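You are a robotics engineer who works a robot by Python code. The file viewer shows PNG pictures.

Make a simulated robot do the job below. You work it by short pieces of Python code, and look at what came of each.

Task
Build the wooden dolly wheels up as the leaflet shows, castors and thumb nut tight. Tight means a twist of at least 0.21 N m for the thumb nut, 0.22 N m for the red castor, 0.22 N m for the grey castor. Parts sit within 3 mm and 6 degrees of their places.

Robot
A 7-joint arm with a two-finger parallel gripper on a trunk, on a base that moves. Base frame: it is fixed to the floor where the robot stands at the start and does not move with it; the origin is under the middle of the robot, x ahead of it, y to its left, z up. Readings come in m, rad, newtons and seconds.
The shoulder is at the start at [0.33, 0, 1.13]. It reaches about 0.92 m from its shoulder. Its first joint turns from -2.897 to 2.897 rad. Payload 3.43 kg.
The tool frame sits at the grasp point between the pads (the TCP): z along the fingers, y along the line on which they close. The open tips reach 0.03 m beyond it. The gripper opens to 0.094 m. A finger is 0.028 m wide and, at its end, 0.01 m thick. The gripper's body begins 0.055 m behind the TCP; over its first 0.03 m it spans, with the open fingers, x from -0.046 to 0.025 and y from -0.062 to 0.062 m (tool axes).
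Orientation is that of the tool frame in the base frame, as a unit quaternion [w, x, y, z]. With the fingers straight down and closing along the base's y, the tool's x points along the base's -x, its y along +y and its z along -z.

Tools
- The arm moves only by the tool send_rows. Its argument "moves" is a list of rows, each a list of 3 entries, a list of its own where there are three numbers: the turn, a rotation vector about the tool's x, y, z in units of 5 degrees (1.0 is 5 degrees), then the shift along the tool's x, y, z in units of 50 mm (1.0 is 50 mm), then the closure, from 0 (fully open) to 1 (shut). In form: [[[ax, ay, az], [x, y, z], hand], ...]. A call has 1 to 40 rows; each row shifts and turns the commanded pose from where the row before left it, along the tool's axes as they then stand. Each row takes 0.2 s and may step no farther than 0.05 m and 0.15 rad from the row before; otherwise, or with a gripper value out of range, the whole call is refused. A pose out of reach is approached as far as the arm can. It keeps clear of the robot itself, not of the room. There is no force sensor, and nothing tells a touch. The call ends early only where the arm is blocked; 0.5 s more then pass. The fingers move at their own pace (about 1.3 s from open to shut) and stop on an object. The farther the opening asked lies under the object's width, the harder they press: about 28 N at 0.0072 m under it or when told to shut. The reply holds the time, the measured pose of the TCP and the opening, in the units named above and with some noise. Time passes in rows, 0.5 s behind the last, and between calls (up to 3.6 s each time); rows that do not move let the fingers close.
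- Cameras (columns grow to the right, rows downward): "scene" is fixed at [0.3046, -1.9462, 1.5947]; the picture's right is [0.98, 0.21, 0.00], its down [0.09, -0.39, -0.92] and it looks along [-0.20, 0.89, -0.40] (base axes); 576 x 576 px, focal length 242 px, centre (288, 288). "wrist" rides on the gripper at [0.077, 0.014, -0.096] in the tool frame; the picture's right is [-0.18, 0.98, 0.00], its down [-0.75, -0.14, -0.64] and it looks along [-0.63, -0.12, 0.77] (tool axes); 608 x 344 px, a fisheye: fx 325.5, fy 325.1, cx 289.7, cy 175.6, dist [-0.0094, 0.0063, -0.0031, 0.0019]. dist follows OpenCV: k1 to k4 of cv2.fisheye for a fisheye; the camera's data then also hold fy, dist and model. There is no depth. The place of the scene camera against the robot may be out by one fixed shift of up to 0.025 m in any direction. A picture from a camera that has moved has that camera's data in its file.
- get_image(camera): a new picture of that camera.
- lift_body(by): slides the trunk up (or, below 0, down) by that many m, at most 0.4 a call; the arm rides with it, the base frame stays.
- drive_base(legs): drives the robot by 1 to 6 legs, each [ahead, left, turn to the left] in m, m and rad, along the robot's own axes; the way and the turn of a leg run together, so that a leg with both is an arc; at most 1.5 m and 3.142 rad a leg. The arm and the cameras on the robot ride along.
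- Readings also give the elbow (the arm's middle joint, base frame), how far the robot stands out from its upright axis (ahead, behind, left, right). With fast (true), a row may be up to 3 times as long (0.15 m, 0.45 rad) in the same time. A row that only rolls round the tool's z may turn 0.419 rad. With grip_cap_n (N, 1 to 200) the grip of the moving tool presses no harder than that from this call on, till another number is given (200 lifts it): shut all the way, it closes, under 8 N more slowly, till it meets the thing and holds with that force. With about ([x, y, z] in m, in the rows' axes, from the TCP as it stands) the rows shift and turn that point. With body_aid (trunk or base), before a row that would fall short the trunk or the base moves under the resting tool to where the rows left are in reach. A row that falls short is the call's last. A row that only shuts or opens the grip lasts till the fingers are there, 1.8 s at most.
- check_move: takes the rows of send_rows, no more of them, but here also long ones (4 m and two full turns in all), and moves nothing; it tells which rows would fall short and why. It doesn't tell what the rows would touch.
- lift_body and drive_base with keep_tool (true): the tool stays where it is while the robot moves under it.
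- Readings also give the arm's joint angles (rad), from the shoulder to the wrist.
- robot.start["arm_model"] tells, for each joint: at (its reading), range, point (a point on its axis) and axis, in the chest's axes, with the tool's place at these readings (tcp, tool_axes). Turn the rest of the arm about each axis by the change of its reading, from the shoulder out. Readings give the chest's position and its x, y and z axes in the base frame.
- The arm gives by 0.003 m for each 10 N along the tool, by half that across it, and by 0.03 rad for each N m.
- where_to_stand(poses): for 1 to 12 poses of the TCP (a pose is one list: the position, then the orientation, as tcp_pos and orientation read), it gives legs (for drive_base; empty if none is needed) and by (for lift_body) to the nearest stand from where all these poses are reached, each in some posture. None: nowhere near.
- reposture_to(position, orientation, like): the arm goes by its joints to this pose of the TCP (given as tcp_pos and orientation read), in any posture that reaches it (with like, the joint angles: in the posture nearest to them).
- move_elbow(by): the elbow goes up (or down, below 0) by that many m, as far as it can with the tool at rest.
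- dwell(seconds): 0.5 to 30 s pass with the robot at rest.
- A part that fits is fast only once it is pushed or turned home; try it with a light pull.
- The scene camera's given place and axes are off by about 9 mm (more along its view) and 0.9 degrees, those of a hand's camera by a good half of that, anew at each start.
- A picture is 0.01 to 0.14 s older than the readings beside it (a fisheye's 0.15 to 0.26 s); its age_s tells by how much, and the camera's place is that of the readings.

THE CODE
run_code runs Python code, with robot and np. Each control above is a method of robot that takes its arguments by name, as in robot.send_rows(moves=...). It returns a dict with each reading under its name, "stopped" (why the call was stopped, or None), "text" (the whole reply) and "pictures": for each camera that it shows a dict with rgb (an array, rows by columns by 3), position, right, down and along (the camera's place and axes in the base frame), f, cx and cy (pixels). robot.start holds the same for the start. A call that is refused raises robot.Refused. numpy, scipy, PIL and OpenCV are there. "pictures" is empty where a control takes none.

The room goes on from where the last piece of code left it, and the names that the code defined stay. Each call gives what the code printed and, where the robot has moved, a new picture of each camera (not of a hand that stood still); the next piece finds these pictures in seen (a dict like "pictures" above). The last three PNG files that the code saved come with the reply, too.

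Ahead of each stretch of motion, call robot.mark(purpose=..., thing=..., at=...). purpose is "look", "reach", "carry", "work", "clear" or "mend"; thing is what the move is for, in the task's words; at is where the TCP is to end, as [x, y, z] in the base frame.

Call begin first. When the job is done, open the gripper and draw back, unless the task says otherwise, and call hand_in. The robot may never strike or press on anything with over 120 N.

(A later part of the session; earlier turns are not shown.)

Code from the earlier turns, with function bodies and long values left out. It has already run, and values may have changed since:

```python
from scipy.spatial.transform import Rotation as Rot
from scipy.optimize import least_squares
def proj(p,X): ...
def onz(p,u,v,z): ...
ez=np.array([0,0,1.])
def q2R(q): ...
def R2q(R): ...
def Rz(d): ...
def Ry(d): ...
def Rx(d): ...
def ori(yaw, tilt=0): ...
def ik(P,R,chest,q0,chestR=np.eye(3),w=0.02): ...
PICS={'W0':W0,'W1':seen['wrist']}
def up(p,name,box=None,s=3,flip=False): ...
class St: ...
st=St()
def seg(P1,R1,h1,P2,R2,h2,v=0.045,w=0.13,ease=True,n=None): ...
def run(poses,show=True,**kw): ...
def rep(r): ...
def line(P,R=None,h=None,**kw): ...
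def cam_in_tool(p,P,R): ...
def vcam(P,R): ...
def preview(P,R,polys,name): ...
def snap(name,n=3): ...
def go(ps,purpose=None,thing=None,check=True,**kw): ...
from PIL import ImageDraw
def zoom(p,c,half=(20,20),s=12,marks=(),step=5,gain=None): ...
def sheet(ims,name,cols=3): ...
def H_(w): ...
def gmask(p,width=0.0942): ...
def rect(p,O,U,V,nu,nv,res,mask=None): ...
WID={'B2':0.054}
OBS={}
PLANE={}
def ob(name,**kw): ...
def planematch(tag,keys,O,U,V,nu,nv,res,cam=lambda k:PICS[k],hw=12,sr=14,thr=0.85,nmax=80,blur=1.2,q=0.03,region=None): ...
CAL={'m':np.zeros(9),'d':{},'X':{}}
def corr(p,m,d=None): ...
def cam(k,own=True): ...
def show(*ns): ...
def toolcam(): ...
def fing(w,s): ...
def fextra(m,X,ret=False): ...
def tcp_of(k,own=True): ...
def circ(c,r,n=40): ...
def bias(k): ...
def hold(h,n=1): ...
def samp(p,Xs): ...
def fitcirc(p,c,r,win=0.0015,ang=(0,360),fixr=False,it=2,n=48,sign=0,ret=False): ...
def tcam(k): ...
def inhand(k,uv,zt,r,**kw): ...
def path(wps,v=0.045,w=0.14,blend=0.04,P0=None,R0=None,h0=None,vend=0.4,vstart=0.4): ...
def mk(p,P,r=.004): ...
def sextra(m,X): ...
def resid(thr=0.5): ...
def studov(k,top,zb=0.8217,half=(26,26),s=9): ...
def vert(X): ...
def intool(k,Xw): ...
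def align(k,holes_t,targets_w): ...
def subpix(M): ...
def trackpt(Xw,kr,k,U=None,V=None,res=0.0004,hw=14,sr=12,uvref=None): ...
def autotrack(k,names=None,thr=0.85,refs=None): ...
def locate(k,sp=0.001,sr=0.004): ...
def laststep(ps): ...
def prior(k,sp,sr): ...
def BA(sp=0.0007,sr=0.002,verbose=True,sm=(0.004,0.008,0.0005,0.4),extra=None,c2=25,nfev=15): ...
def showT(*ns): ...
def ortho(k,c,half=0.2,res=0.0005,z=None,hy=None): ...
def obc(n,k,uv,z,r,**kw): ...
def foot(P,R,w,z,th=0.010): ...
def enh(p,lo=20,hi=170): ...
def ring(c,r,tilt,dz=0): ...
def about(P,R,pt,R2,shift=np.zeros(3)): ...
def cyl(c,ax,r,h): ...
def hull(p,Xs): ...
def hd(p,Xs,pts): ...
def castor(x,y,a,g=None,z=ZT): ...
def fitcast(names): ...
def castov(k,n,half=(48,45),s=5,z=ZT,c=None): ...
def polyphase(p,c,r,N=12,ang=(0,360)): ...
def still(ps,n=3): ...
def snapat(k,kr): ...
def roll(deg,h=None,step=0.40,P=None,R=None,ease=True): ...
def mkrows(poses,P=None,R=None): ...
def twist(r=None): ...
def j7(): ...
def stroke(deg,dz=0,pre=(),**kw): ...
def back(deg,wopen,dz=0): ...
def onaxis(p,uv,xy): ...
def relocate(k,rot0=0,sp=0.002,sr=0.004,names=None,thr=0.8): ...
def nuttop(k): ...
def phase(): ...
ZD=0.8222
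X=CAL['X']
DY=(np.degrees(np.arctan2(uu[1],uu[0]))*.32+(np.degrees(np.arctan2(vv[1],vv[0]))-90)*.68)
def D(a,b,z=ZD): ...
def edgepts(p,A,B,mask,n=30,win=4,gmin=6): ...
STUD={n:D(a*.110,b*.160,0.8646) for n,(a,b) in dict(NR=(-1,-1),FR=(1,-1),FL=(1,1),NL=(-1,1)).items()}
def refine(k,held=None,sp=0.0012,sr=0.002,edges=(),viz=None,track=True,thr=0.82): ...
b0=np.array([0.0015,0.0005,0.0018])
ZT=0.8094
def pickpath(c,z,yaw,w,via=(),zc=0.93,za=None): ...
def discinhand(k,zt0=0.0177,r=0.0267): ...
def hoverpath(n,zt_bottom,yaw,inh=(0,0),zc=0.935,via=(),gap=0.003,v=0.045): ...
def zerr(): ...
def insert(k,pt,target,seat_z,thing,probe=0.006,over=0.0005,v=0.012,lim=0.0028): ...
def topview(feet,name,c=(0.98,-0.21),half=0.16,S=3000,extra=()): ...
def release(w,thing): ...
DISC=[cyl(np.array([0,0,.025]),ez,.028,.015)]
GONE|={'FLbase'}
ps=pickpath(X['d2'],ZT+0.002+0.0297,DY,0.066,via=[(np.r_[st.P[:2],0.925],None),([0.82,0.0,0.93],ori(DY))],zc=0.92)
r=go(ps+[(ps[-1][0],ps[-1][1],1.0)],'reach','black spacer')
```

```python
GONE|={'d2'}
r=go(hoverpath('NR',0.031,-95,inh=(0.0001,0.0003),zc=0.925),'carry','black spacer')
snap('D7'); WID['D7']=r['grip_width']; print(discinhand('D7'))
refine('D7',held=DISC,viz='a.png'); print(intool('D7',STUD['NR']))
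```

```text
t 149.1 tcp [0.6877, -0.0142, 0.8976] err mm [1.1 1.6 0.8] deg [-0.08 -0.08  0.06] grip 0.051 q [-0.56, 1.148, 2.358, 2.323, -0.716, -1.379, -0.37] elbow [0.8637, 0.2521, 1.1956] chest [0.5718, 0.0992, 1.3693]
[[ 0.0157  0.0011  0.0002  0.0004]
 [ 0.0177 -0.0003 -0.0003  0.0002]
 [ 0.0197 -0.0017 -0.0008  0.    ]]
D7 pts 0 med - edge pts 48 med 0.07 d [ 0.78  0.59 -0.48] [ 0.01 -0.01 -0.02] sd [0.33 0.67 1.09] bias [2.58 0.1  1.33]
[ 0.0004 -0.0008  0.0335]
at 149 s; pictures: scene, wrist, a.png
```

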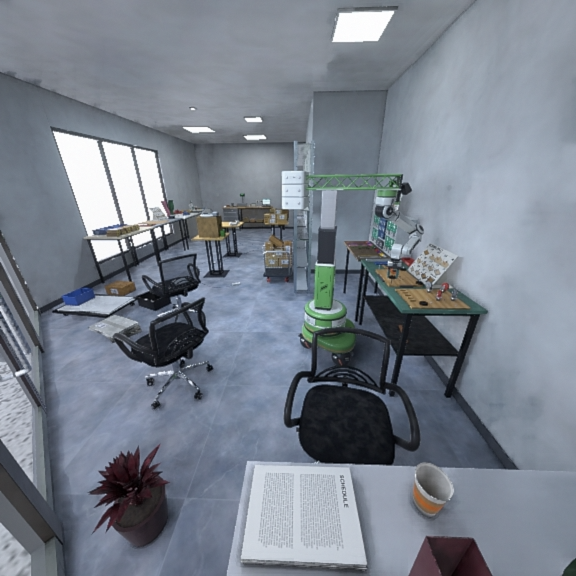

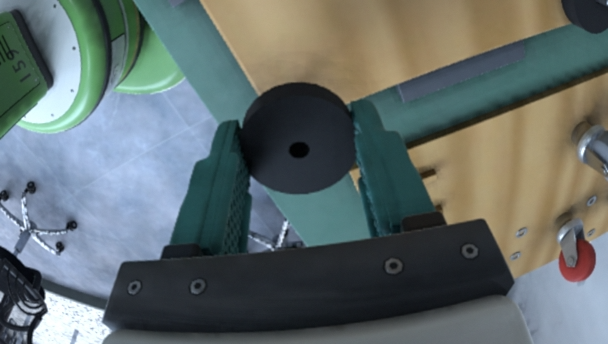

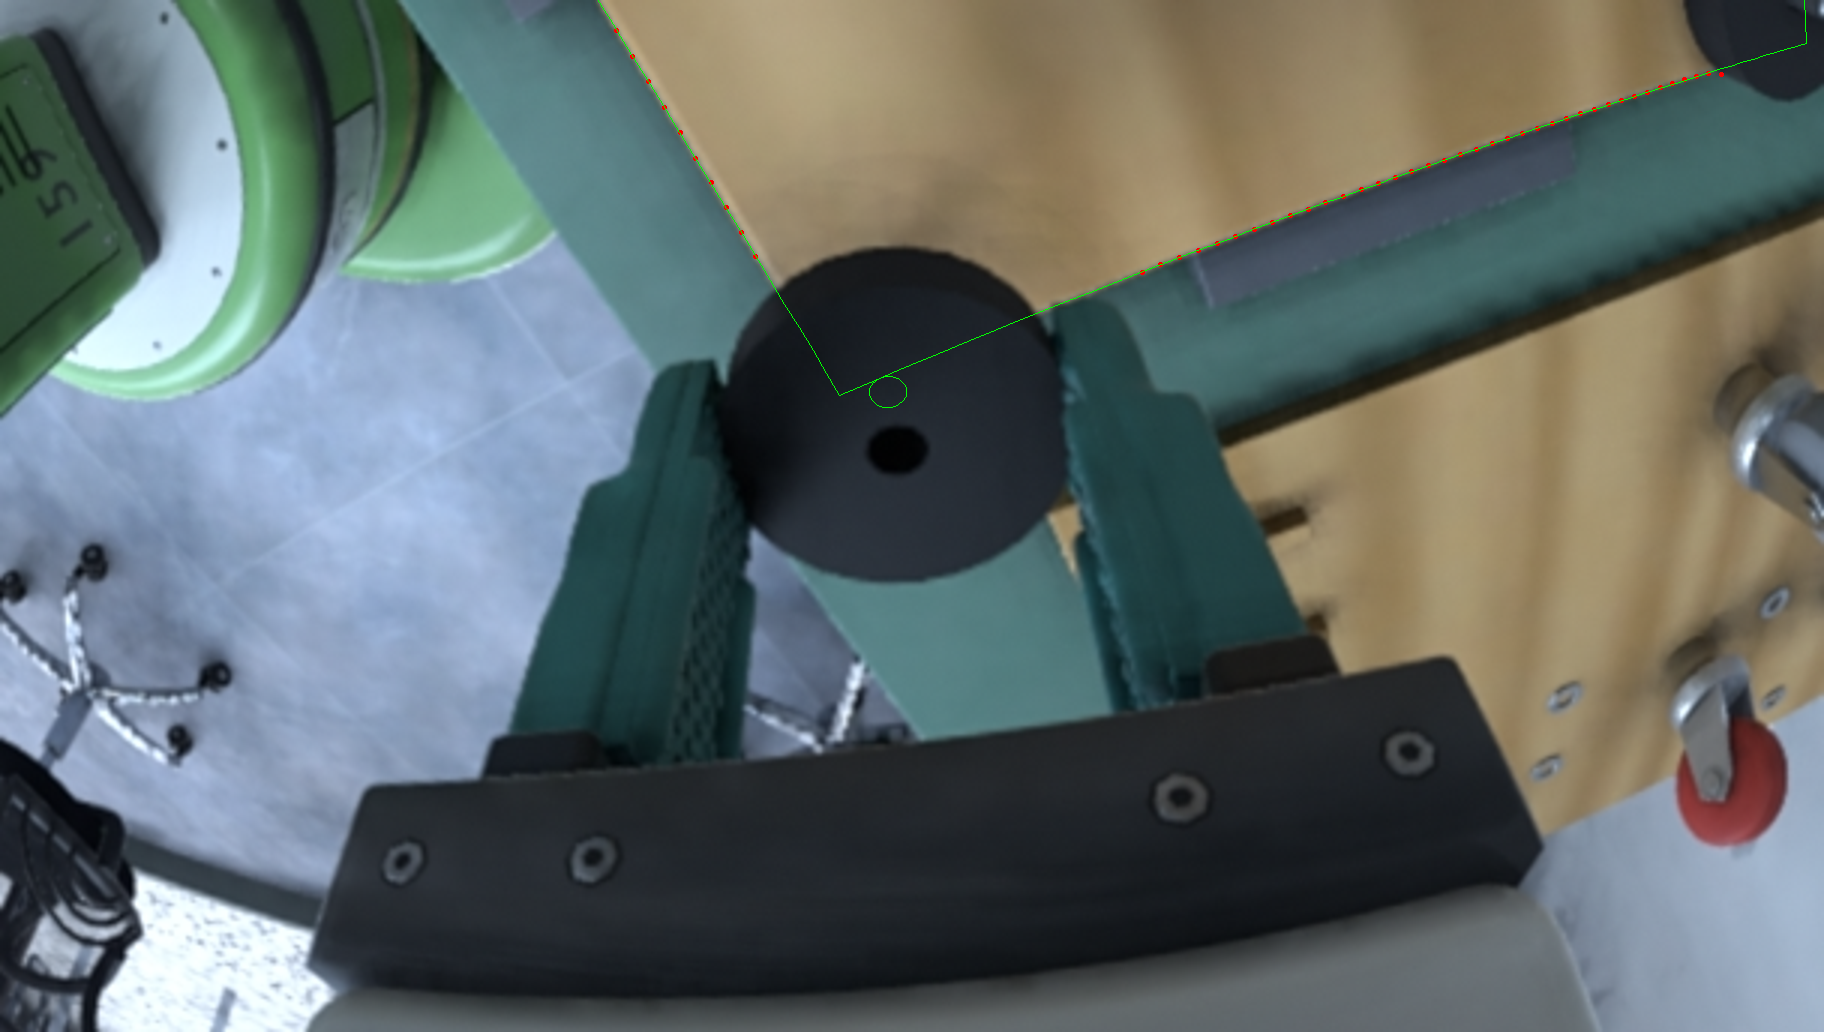

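```python
ok=insert('D7',[0.0003,0.0003,0.0309],STUD['NR'],ZD,'black spacer',over=0.0003)
up(snap('D8',1),'a.png',s=2)
if ok:
    GONE|={'NRbase'}
    release(0.066,'black spacer')
    ps=pickpath(X['d3'],ZT+0.002+0.0297,DY,0.066,via=[(np.r_[st.P[:2],0.92],None)],zc=0.91)
    r=go(ps+[(ps[-1][0],ps[-1][1],1.0)],'reach','black spacer')
    snap('D9',2); WID['D9']=r['grip_width']; print(discinhand('D9'))
```

```text
shift [-1.1   0.2  -2.63]
t 150.2 tcp [0.6863, -0.0144, 0.8892] err mm [0.8 1.2 1. ] deg [ 0.08 -0.08  0.06] grip 0.051 q [-0.562, 1.138, 2.374, 2.304, -0.7, -1.365, -0.367] elbow [0.8591, 0.2505, 1.188] chest [0.5718, 0.0992, 1.3693]
t 151.5 tcp [0.6868, -0.0149, 0.8519] err mm [1.3 0.7 0.4] deg [-0.08 -0.08  0.06] grip 0.051 q [-0.56, 1.096, 2.428, 2.204, -0.649, -1.297, -0.344] elbow [0.8535, 0.2466, 1.1738] chest [0.5718, 0.0992, 1.3693]
load mm -0.6
t 157.6 tcp [0.8493, -0.3272, 0.8392] err mm [ 0.3  1.3 -0.1] deg [-0.1  -0.13 -0.27] grip 0.0529 q [0.274, 0.709, 1.19, 1.176, -0.651, -1.501, -1.496] elbow [0.8047, -0.0011, 1.1012] chest [0.5718, 0.0991, 1.3694]
[[ 0.0157  0.0009  0.0002  0.0004]
 [ 0.0177 -0.0005 -0.0003  0.0002]
 [ 0.0197 -0.0019 -0.0008  0.    ]]
at 158 s; pictures: scene, wrist, a.png
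```

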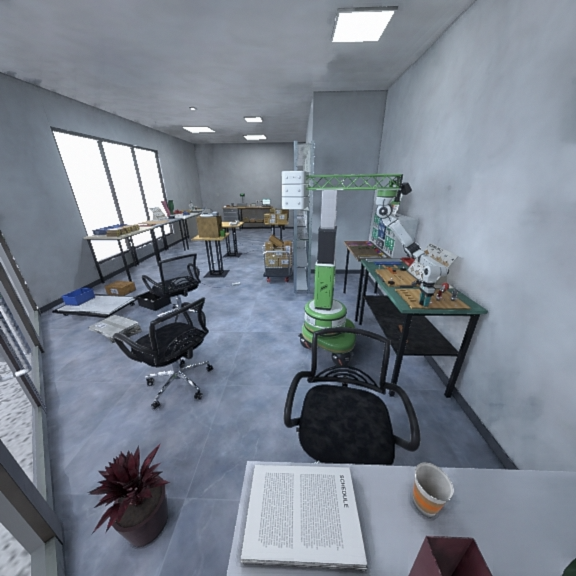

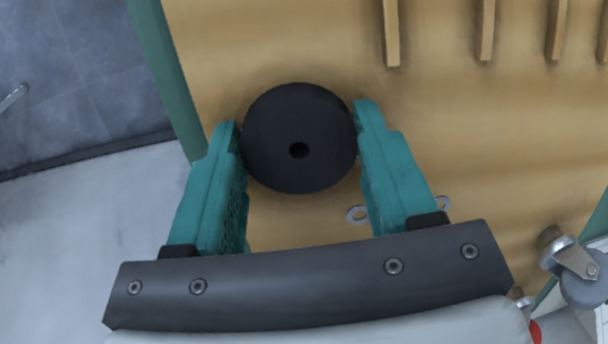

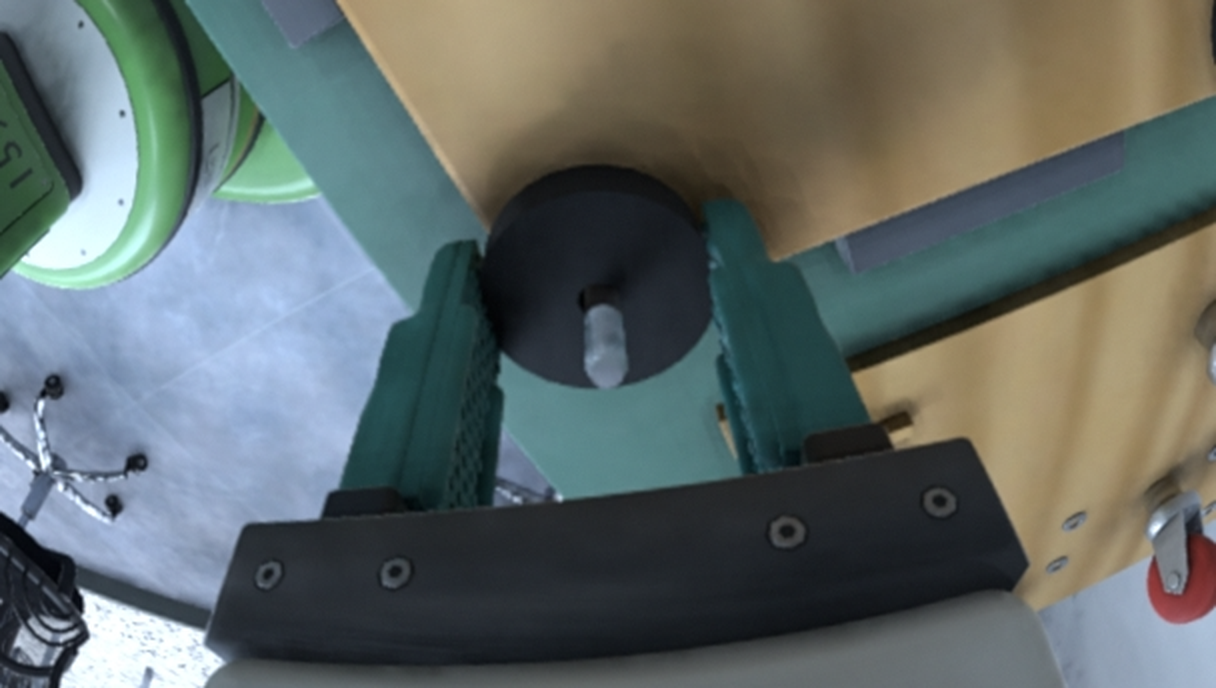

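```python
GONE|={'d3'}
r=go(hoverpath('NL',0.0308,112,inh=(0.0002,0.0003),zc=0.925,via=[([0.78,0.12,0.93],ori(65))]),'carry','black spacer')
snap('D10'); WID['D10']=r['grip_width']; print(discinhand('D10'))
refine('D10',held=DISC,viz='a.png'); print(intool('D10',STUD['NL']))
```

```text
t 162.7 tcp [0.6277, 0.3, 0.8979] err mm [1.9 1.3 1.3] deg [-0.06 -0.09 -0.24] grip 0.0529 q [-2.311, 1.361, 2.368, 2.213, -0.864, -1.117, -2.11] elbow [0.3481, 0.3818, 1.2708] chest [0.572, 0.1002, 1.371]
[[ 0.0157  0.0009  0.0004  0.0004]
 [ 0.0177 -0.0005 -0.0002  0.0002]
 [ 0.0197 -0.0019 -0.0007  0.    ]]
D10 pts 1 med 0.09 edge pts 34 med 0.13 d [ 2.14  0.08 -2.34] [-0.01  0.02 -0.03] sd [0.22 0.33 0.4 ] bias [ 2.98  2.94 -0.7 ]
[0.0019 0.0026 0.0313]
at 163 s; pictures: scene, wrist, a.png
```

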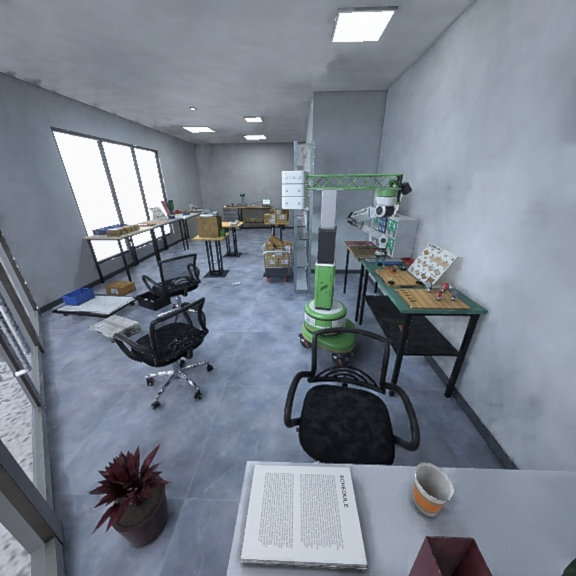

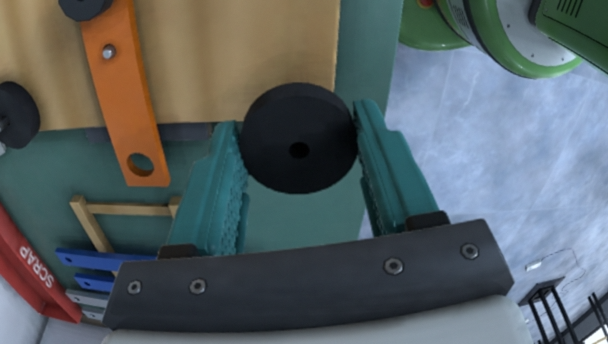

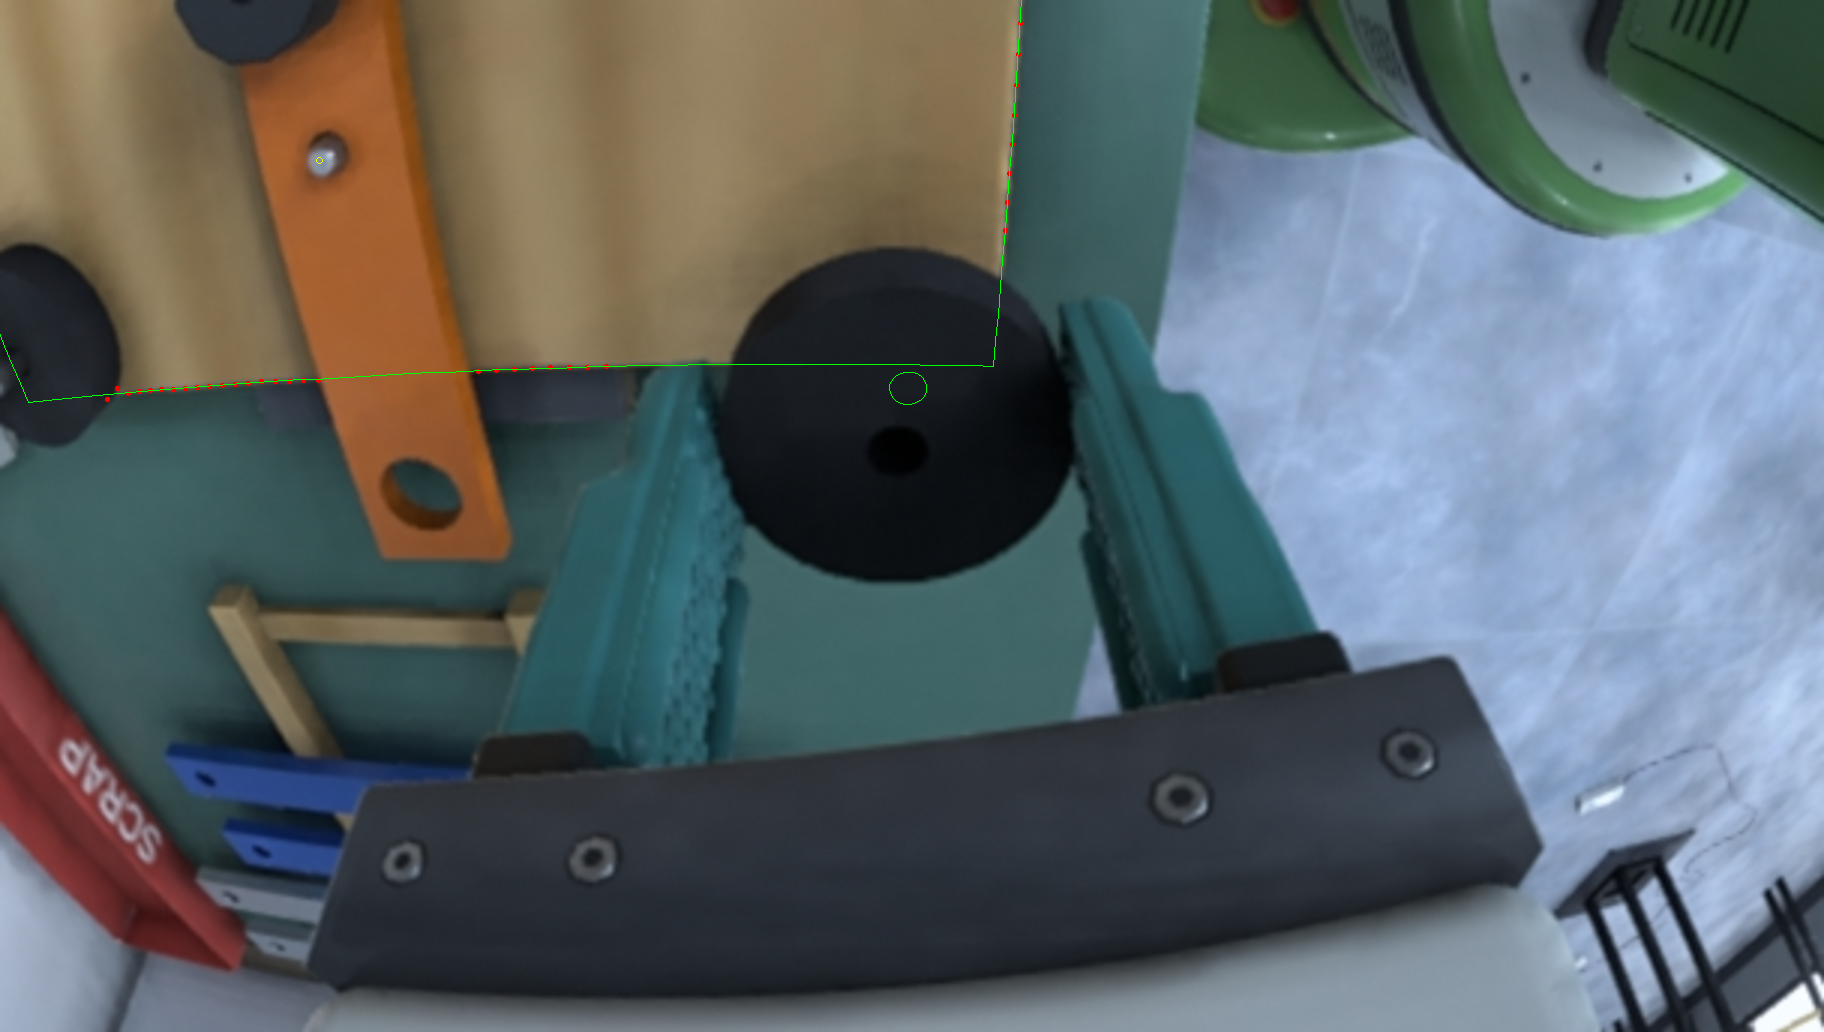

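```python
refine('D10',held=DISC,track=False); print(intool('D10',STUD['NL']))
p=cam('D10'); sheet([zoom(p,(107,52),(14,14),16,mk(p,X['Ptop'],.0023)+mk(p,np.r_[X['Ptop'][:2],.829],.0046)),zoom(p,(14,125),(16,30),10,mk(p,STUD['FL'],.003)+mk(p,np.r_[STUD['FL'][:2],.8362],.0044)+mk(p,np.r_[STUD['FL'][:2],.8362],.0267))],'a.png')
```

```text
D10 pts 0 med - edge pts 34 med 0.12 d [ 2.56 -0.73 -0.82] [-0.02  0.02 -0.06] sd [0.39 0.7  1.21] bias [3.4  2.14 0.82]
[0.001  0.0027 0.0328]
at 163 s; pictures: a.png
```

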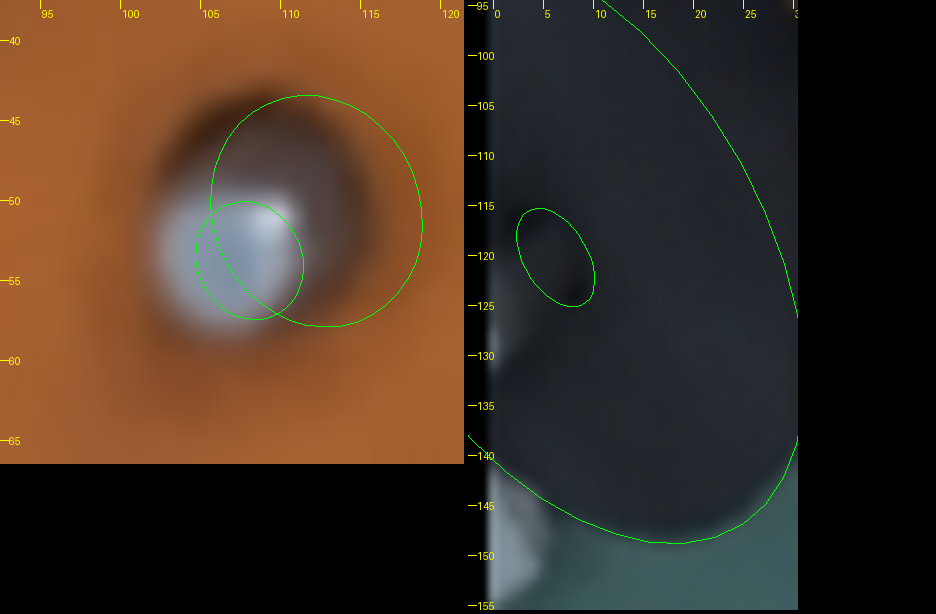

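```python
ok=insert('D10',[0.0002,0.0008,0.0308],STUD['NL'],ZD,'black spacer',over=0.0003)
```

```text
shift [-1.5  -1.43 -2.01]
t 163.9 tcp [0.6261, 0.2986, 0.8902] err mm [1.8 1.4 1.6] deg [-0.06 -0.09 -0.24] grip 0.0529 q [-2.314, 1.347, 2.382, 2.201, -0.846, -1.112, -2.11] elbow [0.3499, 0.3792, 1.2622] chest [0.5721, 0.1001, 1.371]
t 165.2 tcp [0.6266, 0.2986, 0.854] err mm [2.3 1.4 2.1] deg [-0.06 -0.09 -0.24] grip 0.0529 q [-2.309, 1.281, 2.426, 2.108, -0.794, -1.073, -2.091] elbow [0.3567, 0.3732, 1.2367] chest [0.5721, 0.1001, 1.371]
load mm 1.1
at 165 s; pictures: scene, wrist
```

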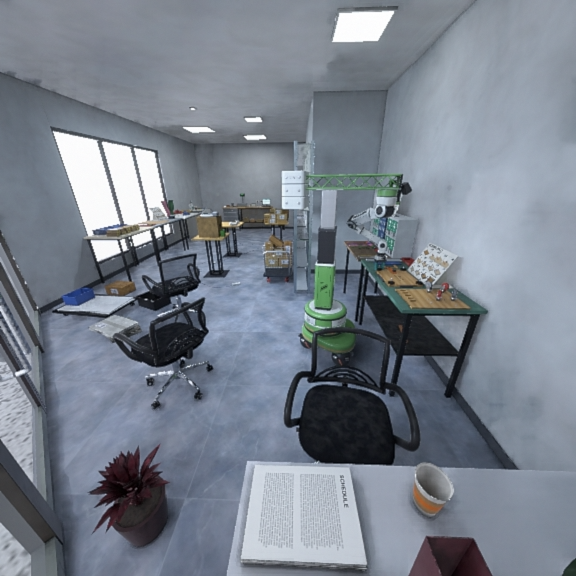

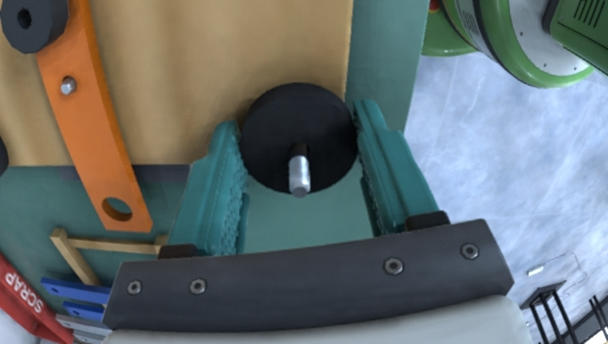

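```python
GONE|={'NLbase'}
zb=0.8185
def hole(n,k,uv,r=.0046):
    p=cam(k); o=fitcirc(p,onz(p,*uv,zb),r,win=.002,it=3); OBS.setdefault(n,{})[k]=proj(p,o[0])[0]; PLANE[n]='bars'; print(n,k,o[0],round(o[1]*2e3,1),round(o[2],2)); return zoom(p,uv,(12,10),9,[proj(p,circ(o[0],o[1]))],gain=.7)
ims=[hole(*a) for a in [('b1n','B1',(355.5,33.5)),('b1f','B1',(358,200.5)),('b2n','B1',(407.5,31.5)),('b2f','B1',(396,196.5)),('b2f','B2',(436,189)),('s1f','B2',(473,216)),('s2f','B2',(512,208)),('b1f','C4',(568,208)),('b2f','C4',(597,199)),('b1f','D5',(520,166)),('b2f','D5',(556,168)),('s1f','D5',(563,206)),('s2f','D5',(587,205)),('b1f','D10',(68,259)),('b2f','D10',(87,283)),('s1f','D10',(77,298)),('s2f','D10',(92,315)),('s2f','B3',(547,264))]]
sheet(ims,'a.png',6)
```

```text
b1n B1 [0.634  0.4971 0.8185] 9.3 0.06
b1f B1 [0.8501 0.5435 0.8185] 8.7 0.15
b2n B1 [0.6229 0.5484 0.8185] 9.3 0.06
b2f B1 [0.8396 0.5951 0.8185] 9.0 0.15
b2f B2 [0.839  0.5957 0.8185] 6.9 0.26
s1f B2 [0.8777 0.6565 0.8185] 8.4 0.17
s2f B2 [0.8672 0.7082 0.8185] 9.1 0.17
b1f C4 [0.8505 0.547  0.8185] 8.8 0.13
b2f C4 [0.8395 0.5989 0.8185] 8.9 0.31
b1f D5 [0.8484 0.5425 0.8185] 9.1 0.1
b2f D5 [0.8372 0.5932 0.8185] 8.9 0.11
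s1f D5 [0.8749 0.6542 0.8185] 8.4 0.24
s2f D5 [0.8634 0.7048 0.8185] 8.2 0.13
b1f D10 [0.8532 0.5459 0.8185] 9.0 0.23
b2f D10 [0.842  0.597  0.8185] 8.7 0.21
s1f D10 [0.88   0.6578 0.8185] 8.1 0.38
s2f D10 [0.8694 0.7093 0.8185] 9.2 0.26
s2f B3 [0.8675 0.7094 0.8185] 9.2 0.17
at 165 s; pictures: a.png
```

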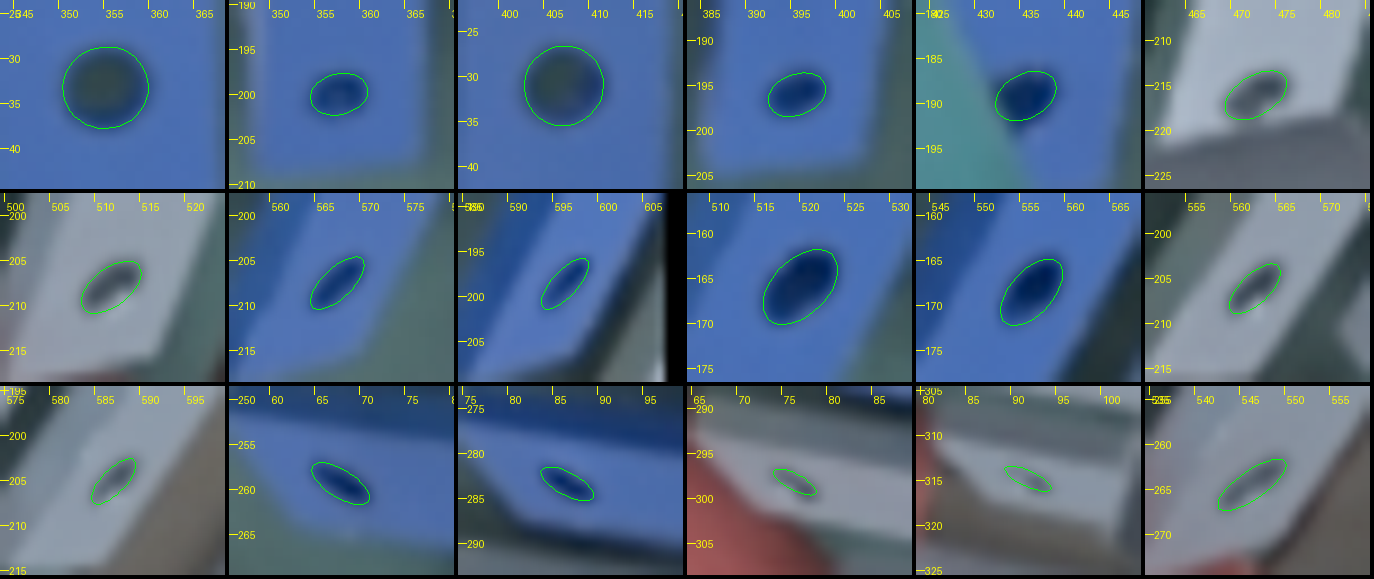

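```python
del OBS['b2f']['B2']
release(0.066,'black spacer')
Cb=np.array([0.7412,0.5200,0.885]); Rb=ori(12.1)
ps=path([(np.r_[st.P[:2],0.92],None,None),(Cb+[0,0,0.035]-b0,Rb,H_(0.042)),(Cb-b0,Rb,None)],blend=0.03)
r=go(still(ps),'reach','blue bar')
up(snap('E1'),'a.png',s=3); WID['E1']=r['grip_width']
```

```text
t 169.9 tcp [0.7425, 0.5197, 0.8848] err mm [2.8 0.2 1.6] deg [-0.11 -0.01 -0.39] grip 0.0418 q [-1.88, 1.433, 2.22, 1.452, -1.489, -0.915, 0.148] elbow [0.4877, 0.4588, 1.2921] chest [0.57, 0.101, 1.3679]
at 170 s; pictures: scene, wrist, a.png
```

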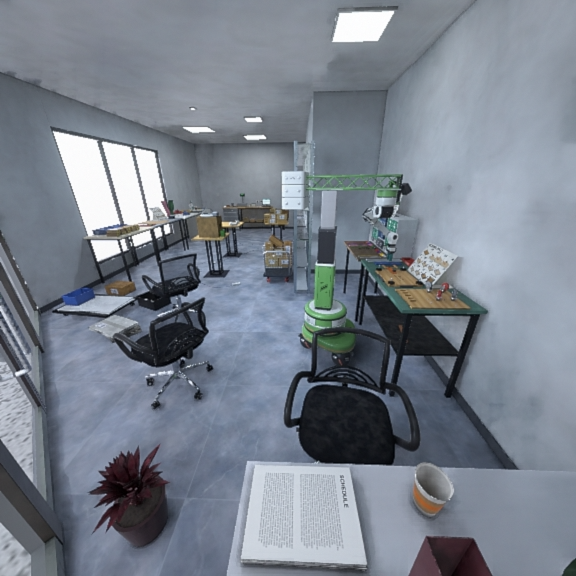

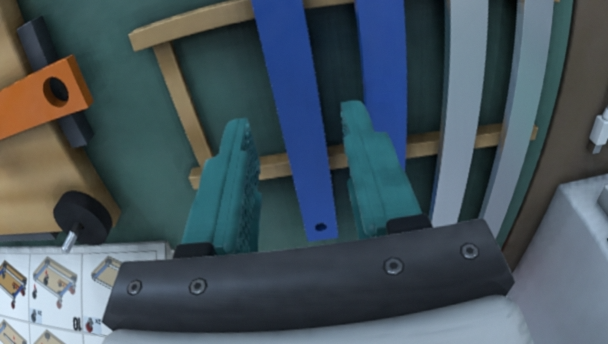

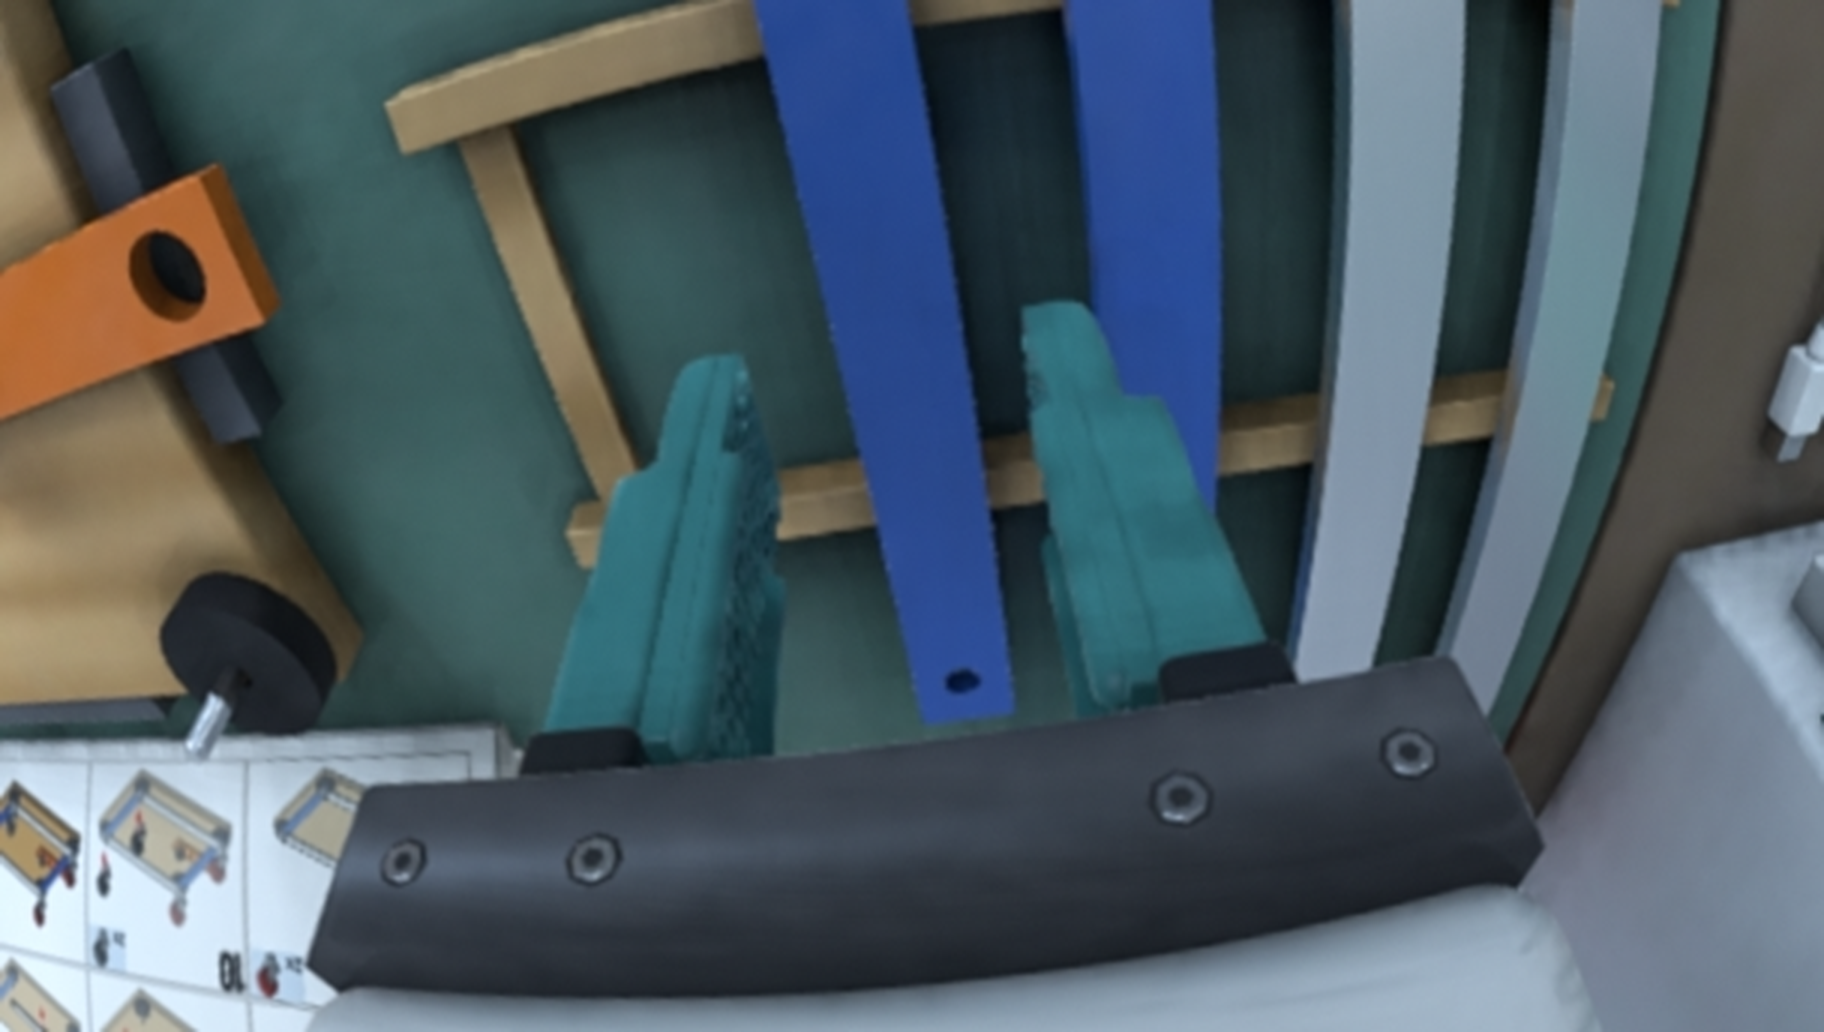

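```python
im0=hole('b1f','E1',(320.3,227))
p=cam('E1'); rA=onz(p,135,51.3,.812); rB=onz(p,193,189.5,.812); rC=onz(p,535.5,139.5,.812); print(rA,rB,rC)
ims=[]
for nm,Pw,ks in [('rA',rA,['E1','B1','B2','B3','C4','D10']),('rB',rB,['E1','B1','B2','C4','D5','D10']),('rC',rC,['E1','B1','B2'])]:
    for k in ks:
        uv=proj(cam(k),Pw)[0]; im=zoom(cam(k),uv,(12,12),11,[uv]); ImageDraw.Draw(im).text((120,255),nm+' '+k,fill='white'); ims.append(im)
sheet(ims,'a.png',6)
```

```text
b1f E1 [0.8527 0.5431 0.8185] 8.9 0.15
[0.7134 0.4241 0.812 ] [0.8216 0.4457 0.812 ] [0.7643 0.7118 0.812 ]
at 170 s; pictures: a.png
```

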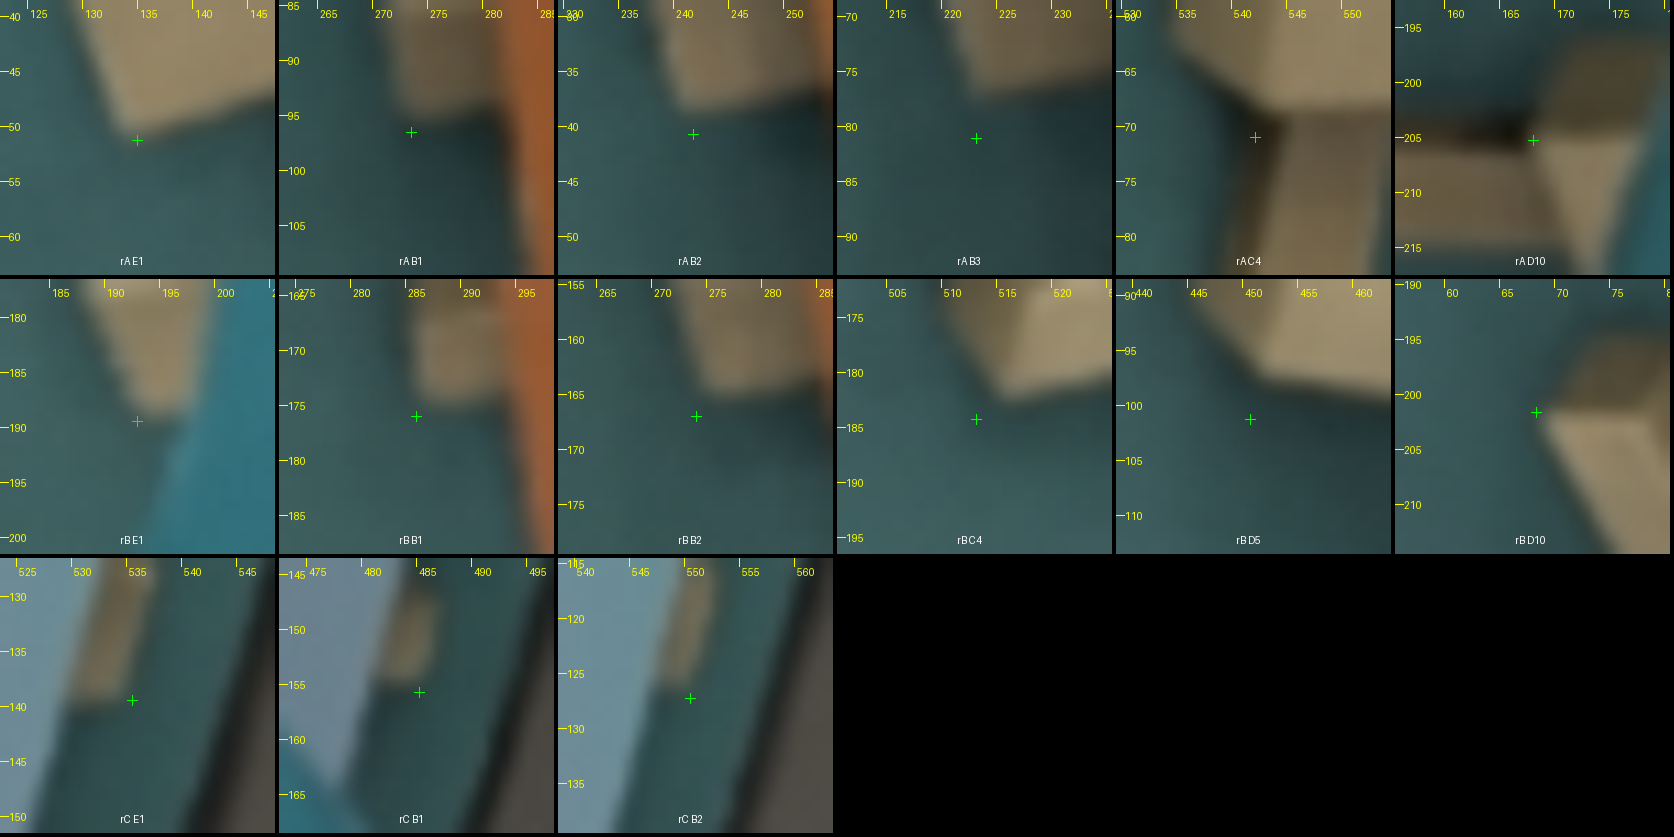

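```python
ob('rA',E1=(133.6,51.6),B1=(272.3,95.4),B2=(240.1,39.2),B3=(222.7,77.6),C4=(542.8,69.0),D10=(168,205.4))
ob('rB',E1=(193,189.6),B1=(286.2,175.4),B2=(274.8,165.0),C4=(515.3,182.7),D5=(451.7,97.7),D10=(68.8,201.7))
ob('rC',E1=(534.5,139.3),B1=(485.7,154.7),B2=(550.3,125.8)); ob('Ptop',D10=(106.0,53.7))
for n in('rA','rB','rC'): PLANE[n]='rail'
CAL['d']['E1']=np.zeros(6)
print(autotrack('E1',['leaf','FLtop'],thr=.82),autotrack('D5',['leaf'],thr=.82))
for n in OBS: OBS[n].pop('tmp',None)
BA(extra=vert); X=CAL['X']; resid(0.8); showT('NRtop','FRtop','FLtop','NLtop','Ltop','Ptop','NRbase','tbB','rA','rB','rC','b1f','b2f','s1f','s2f')
zb=X['b1f'][2]
for n in('b1','b2'):
    Pn_=onz(cam('B1'),*OBS[n+'n']['B1'],zb); d=X[n+'f']-Pn_; print(n,Pn_,np.linalg.norm(d),np.degrees(np.arctan2(d[1],d[0])))
```

```text
['leaf8', 'leaf9', 'leaf10', 'leaf12', 'leaf14', 'leaf15', 'leaf17', 'leaf24', 'leaf48', 'leaf51', 'leaf52', 'leaf59', 'leaf61', 'leaf62', 'leaf65'] ['leaf8', 'leaf9', 'leaf10', 'leaf11', 'leaf12', 'leaf14', 'leaf15', 'leaf19', 'leaf24', 'leaf26', 'leaf27', 'leaf56', 'leaf61', 'leaf62', 'leaf69']
mount mm [ 6.2  -3.62 -6.06] +- [0.33 0.17 0.7 ] deg [-0.435  0.29  -0.45 ] +- [0.062 0.088 0.065] [ 0.0001  0.153  -0.0486] cost 106.2
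B1 51 med 0.09 max 0.73 [ 2.51 -1.46  0.82] [ 0.09 -0.18  0.  ]
B2 37 med 0.09 max 0.62 [ 0.37  0.4  -0.3 ] [ 0.07  0.13 -0.  ]
B3 12 med 0.06 max 0.11 [-0.42 -1.74  0.07] [ 0.04  0.05 -0.16]
B4 13 med 0.1 max 0.43 [-0.74  1.08  0.37] [-0.06  0.06 -0.86]
B6 9 med 0.21 max 0.36 [ 1.1   1.36 -0.57] [ 0.03 -0.06 -0.1 ]
C1 2 med 0.09 max 0.09 [0.21 0.6  0.05] [ 0.01  0.   -0.01]
C4 24 med 0.08 max 0.49 [-0.3  -0.3  -0.36] [ 0.   -0.03 -0.03]
D10 7 med 0.15 max 0.4 [ 0.71 -0.93 -0.4 ] [-0.03 -0.05  0.06]
D5 20 med 0.07 max 0.25 [-0.73  0.3  -0.1 ] [ 0.07 -0.    0.02]
E1 19 med 0.07 max 0.2 [-1.18  0.06  0.1 ] [0.01 0.07 0.02]
L1 51 med 0.05 max 0.16 [-0.65 -1.75 -0.21] [-0.03  0.09 -0.  ]
L2 14 med 0.03 max 0.06 [-0.72 -0.6  -0.57] [-0.06  0.2   0.02]
N1 5 med 0.09 max 0.33 [-0.63 -0.55 -1.08] [-0.02  0.05  0.02]
N3 13 med 0.15 max 0.44 [0.88 0.11 6.49] [-0.01 -0.04  0.02]
N4 13 med 0.29 max 0.42 [ 1.13  0.46 -0.26] [0.04 0.02 0.02]
N5 8 med 0.08 max 0.46 [-0.83  0.77  1.39] [ 0.09 -0.03  0.03]
N6 7 med 0.07 max 0.29 [ 0.19  1.21 -0.22] [ 0.06  0.01 -0.01]
W0 3 med 0.27 max 0.27 [0.09 0.86 0.83] [0.14 0.01 0.02]
W1 49 med 0.06 max 0.28 [ 0.21 -0.44 -0.03] [-0.07 -0.08  0.04]
W2 50 med 0.07 max 0.6 [-1.52 -2.02  0.61] [-0.05 -0.03 -0.1 ]
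FRtop B1 [-0.6   0.68]
FRbase B1 [ 0.68 -0.49]
w5 W2 [-0.56  0.6 ]
NRtop [ 0.6883 -0.0155  0.8644] [0. 0. 0.] [0.5 0.5 0.9]
FRtop [0.904  0.0266 0.8649] [219.7  -0.    0.4] [0.4 0.4 0.8]
FLtop [0.843  0.3411 0.865 ] [220.2 320.4   0.6] [0.3 0.3 0.8]
NLtop [0.6271 0.2991 0.8647] [  0.2 320.5   0.2] [0.3 0.3 0.8]
Ltop [0.7493 0.2464 0.8422] [110.  245.4 -22.3] [0.2 0.3 0.8]
Ptop [0.7418 0.2854 0.8345] [110.2 285.  -30. ] [0.3 0.3 0.8]
NRbase [ 0.6884 -0.0154  0.8223] [  0.1   0.  -42.2] [0.5 0.5 0.8]
tbB [0.7372 0.2228 0.8289] [ 93.6 224.5 -35.6] [0.3 0.3 0.8]
rA [0.7118 0.4233 0.8128] [107.2 426.2 -51.7] [0.3 0.3 0.8]
rB [0.8194 0.4461 0.8127] [217.1 427.9 -51.7] [0.4 0.4 0.8]
rC [0.7626 0.7102 0.8126] [212.  698.  -51.9] [0.6 1.  0.9]
b1f [0.8489 0.5427 0.8205] [264.6 517.1 -43.9] [0.5 0.5 0.9]
b2f [0.8381 0.5939 0.8204] [263.8 569.4 -44. ] [0.6 0.8 0.9]
s1f [0.8761 0.6547 0.8204] [312.7 621.8 -44.1] [0.8 1.  1. ]
s2f [0.8651 0.7054 0.8205] [311.7 673.6 -43.9] [0.8 1.1 1. ]
b1 [0.6337 0.4968 0.8205] 0.22003004342514965 12.04386762750801
b2 [0.6228 0.5478 0.8205] 0.22020317958155453 12.075283966303962
at 170 s; pictures: none, as the robot has not moved
```

```python
BY=12.05; bu=Rz(BY)@[1,0,0]
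def yawerr(k): return Rot.from_matrix(tcp_of(k)[1]@PICS[k]['cmd'][1].T).as_rotvec(degrees=True)
print(bias('E1'),yawerr('E1'))
C1=X['b1f']-0.11*bu; G=np.r_[C1[:2],0.8122+0.0297]-bias('E1'); Rb=Rz(BY-12.1-yawerr('E1')[2])@st.R
ps=line(G,Rb,v=0.02)
r=go(ps+[(G,Rb,1.0)],'reach','blue bar')
snap('E2'); WID['E2']=r['grip_width']
print(autotrack('E2',['leaf','FLtop','rA','rB','rC','b2f','s1f','s2f'],thr=.8)); locate('E2')
p=cam('E2'); sheet([zoom(p,np.clip(proj(p,X[n])[0],12,[595,331]),(12,12),11,[proj(p,X[n])[0]]) for n in('rA','rB','rC')],'a.png')
```

```text
[0.0037 0.0003 0.0024] [-0.1223  0.0078 -0.3051]
t 172.1 tcp [0.7396, 0.5203, 0.8404] err mm [1.9 0.8 0.9] deg [ 0.22  0.14 -0.07] grip 0.0244 q [-1.878, 1.309, 2.203, 1.34, -1.412, -0.911, 0.183] elbow [0.4946, 0.4471, 1.2528] chest [0.5716, 0.1011, 1.3723]
['leaf3', 'leaf8', 'leaf9', 'leaf10', 'leaf15', 'leaf24', 'leaf52', 'leaf59', 'leaf61', 'rA']
E2 10 med 0.09 bad [] d [ 0.09 -0.3  -0.55] [-0.01  0.15 -0.04] bias [3.69 0.68 3.04] [ 0.15  0.29 -0.03]
at 172 s; pictures: scene, wrist, a.png
```

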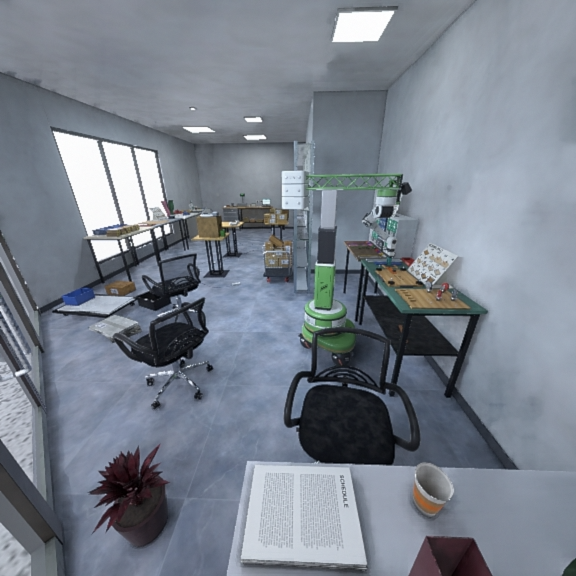

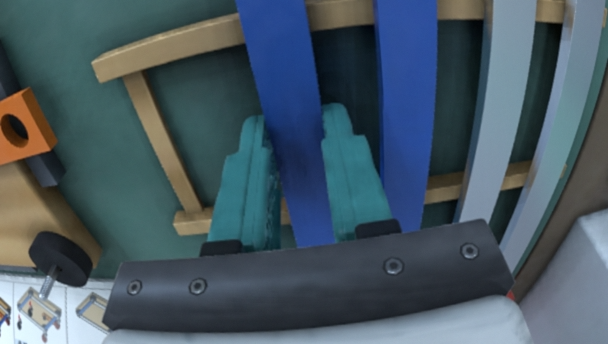

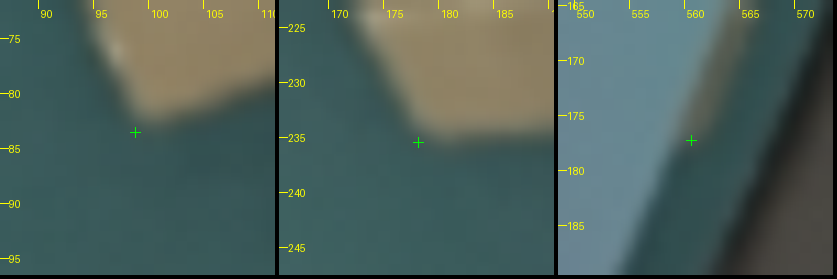

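```python
ob('rA',E2=(99.2,83.2)); ob('rB',E2=(179,235.3)); locate('E2')
def baredges(k,zt,hw=0.0125,segs=((0.058,0.016),(-0.02,-0.06))):
    tp=tcam(k); m=np.ones((344,608),np.uint8); out={}
    for s in(1,-1):
        Q=[]
        for a_,b_ in segs:
            if s>0 and a_<0: continue
            Q+=[onz(tp,*u,zt) for _,u,_ in edgepts(tp,np.array([a_,s*hw,zt]),np.array([b_,s*hw,zt]),m,20,3)]
        Q=np.array(Q); f=least_squares(lambda c:(Q[:,1]-c[0]-c[1]*Q[:,0])*1e3,[s*hw,0],loss='cauchy',f_scale=.1); out[s]=f.x
        print('  edge',s,len(Q),'y0 mm',round(f.x[0]*1e3,2),'slope deg',round(np.degrees(f.x[1]),2),'med',np.median(abs(f.fun)).round(2))
    return out
Hf=intool('E2',X['b1f']); Hn=intool('E2',X['b1f']-0.22*bu); print(Hn,Hf)
baredges('E2',(Hn[2]+Hf[2])/2)
GONE|={'b1f'}
def barhover(A,B,cx,ztb,yaw,via=(),zc=0.93,gap=0.0035):
    R=ori(yaw); T=(STUD[A]+STUD[B])/2-R@np.r_[cx,0,ztb]+[0,0,gap]-b0
    return still(path([(np.r_[st.P[:2],zc],None,None)]+[(P,Rv,None) for P,Rv in via]+[(np.r_[T[:2],zc],R,None),(T+[0,0,0.008],R,None)],blend=0.025,v=0.04,w=0.11)+[(T+[0,0,.002],R,st.h),(T,R,st.h)])
cx=(Hn[0]+Hf[0])/2; ztb=(Hn[2]+Hf[2])/2+0.008
r=go(barhover('NL','FL',cx,ztb,DY),'carry','blue bar')
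snap('E3'); WID['E3']=r['grip_width']
baredges('E3',ztb-.008)
BAR=[np.array([[x,y,z] for x in(.07,-.09) for y in(.014,-.014) for z in(.021,.031)])]
refine('E3',held=BAR,viz='a.png'); print(intool('E3',STUD['NL']),intool('E3',STUD['FL']))
```

```text
E2 11 med 0.11 bad [] d [ 0.26 -0.79 -0.68] [ 0.03  0.1  -0.  ] bias [3.86 0.19 2.92] [0.19 0.24 0.  ]
[0.1101 0.0006 0.0223] [-0.1099 -0.0006  0.0215]
  edge 1 20 y0 mm 12.8 slope deg 0.14 med 0.03
  edge -1 40 y0 mm -12.46 slope deg 0.27 med 0.06
t 175.2 tcp [0.7352, 0.3205, 0.8972] err mm [1.6 1.  1. ] deg [ 0.09  0.24 -0.15] grip 0.0244 q [-1.904, 1.363, 2.26, 2.042, -1.016, -1.096, -0.543] elbow [0.4823, 0.4488, 1.2733] chest [0.5713, 0.1006, 1.3712]
  edge 1 20 y0 mm 12.63 slope deg 0.24 med 0.02
  edge -1 40 y0 mm -12.29 slope deg 0.21 med 0.07
E3 pts 15 med 0.06 edge pts 20 med 0.21 d [ 0.01 -1.12  1.5 ] [-0.01 -0.05 -0.1 ] sd [0.3  0.43 0.69] bias [2.86 0.8  2.91]
[ 0.1114 -0.0002  0.0349] [-0.1086  0.      0.0341]
at 175 s; pictures: scene, wrist, a.png
```

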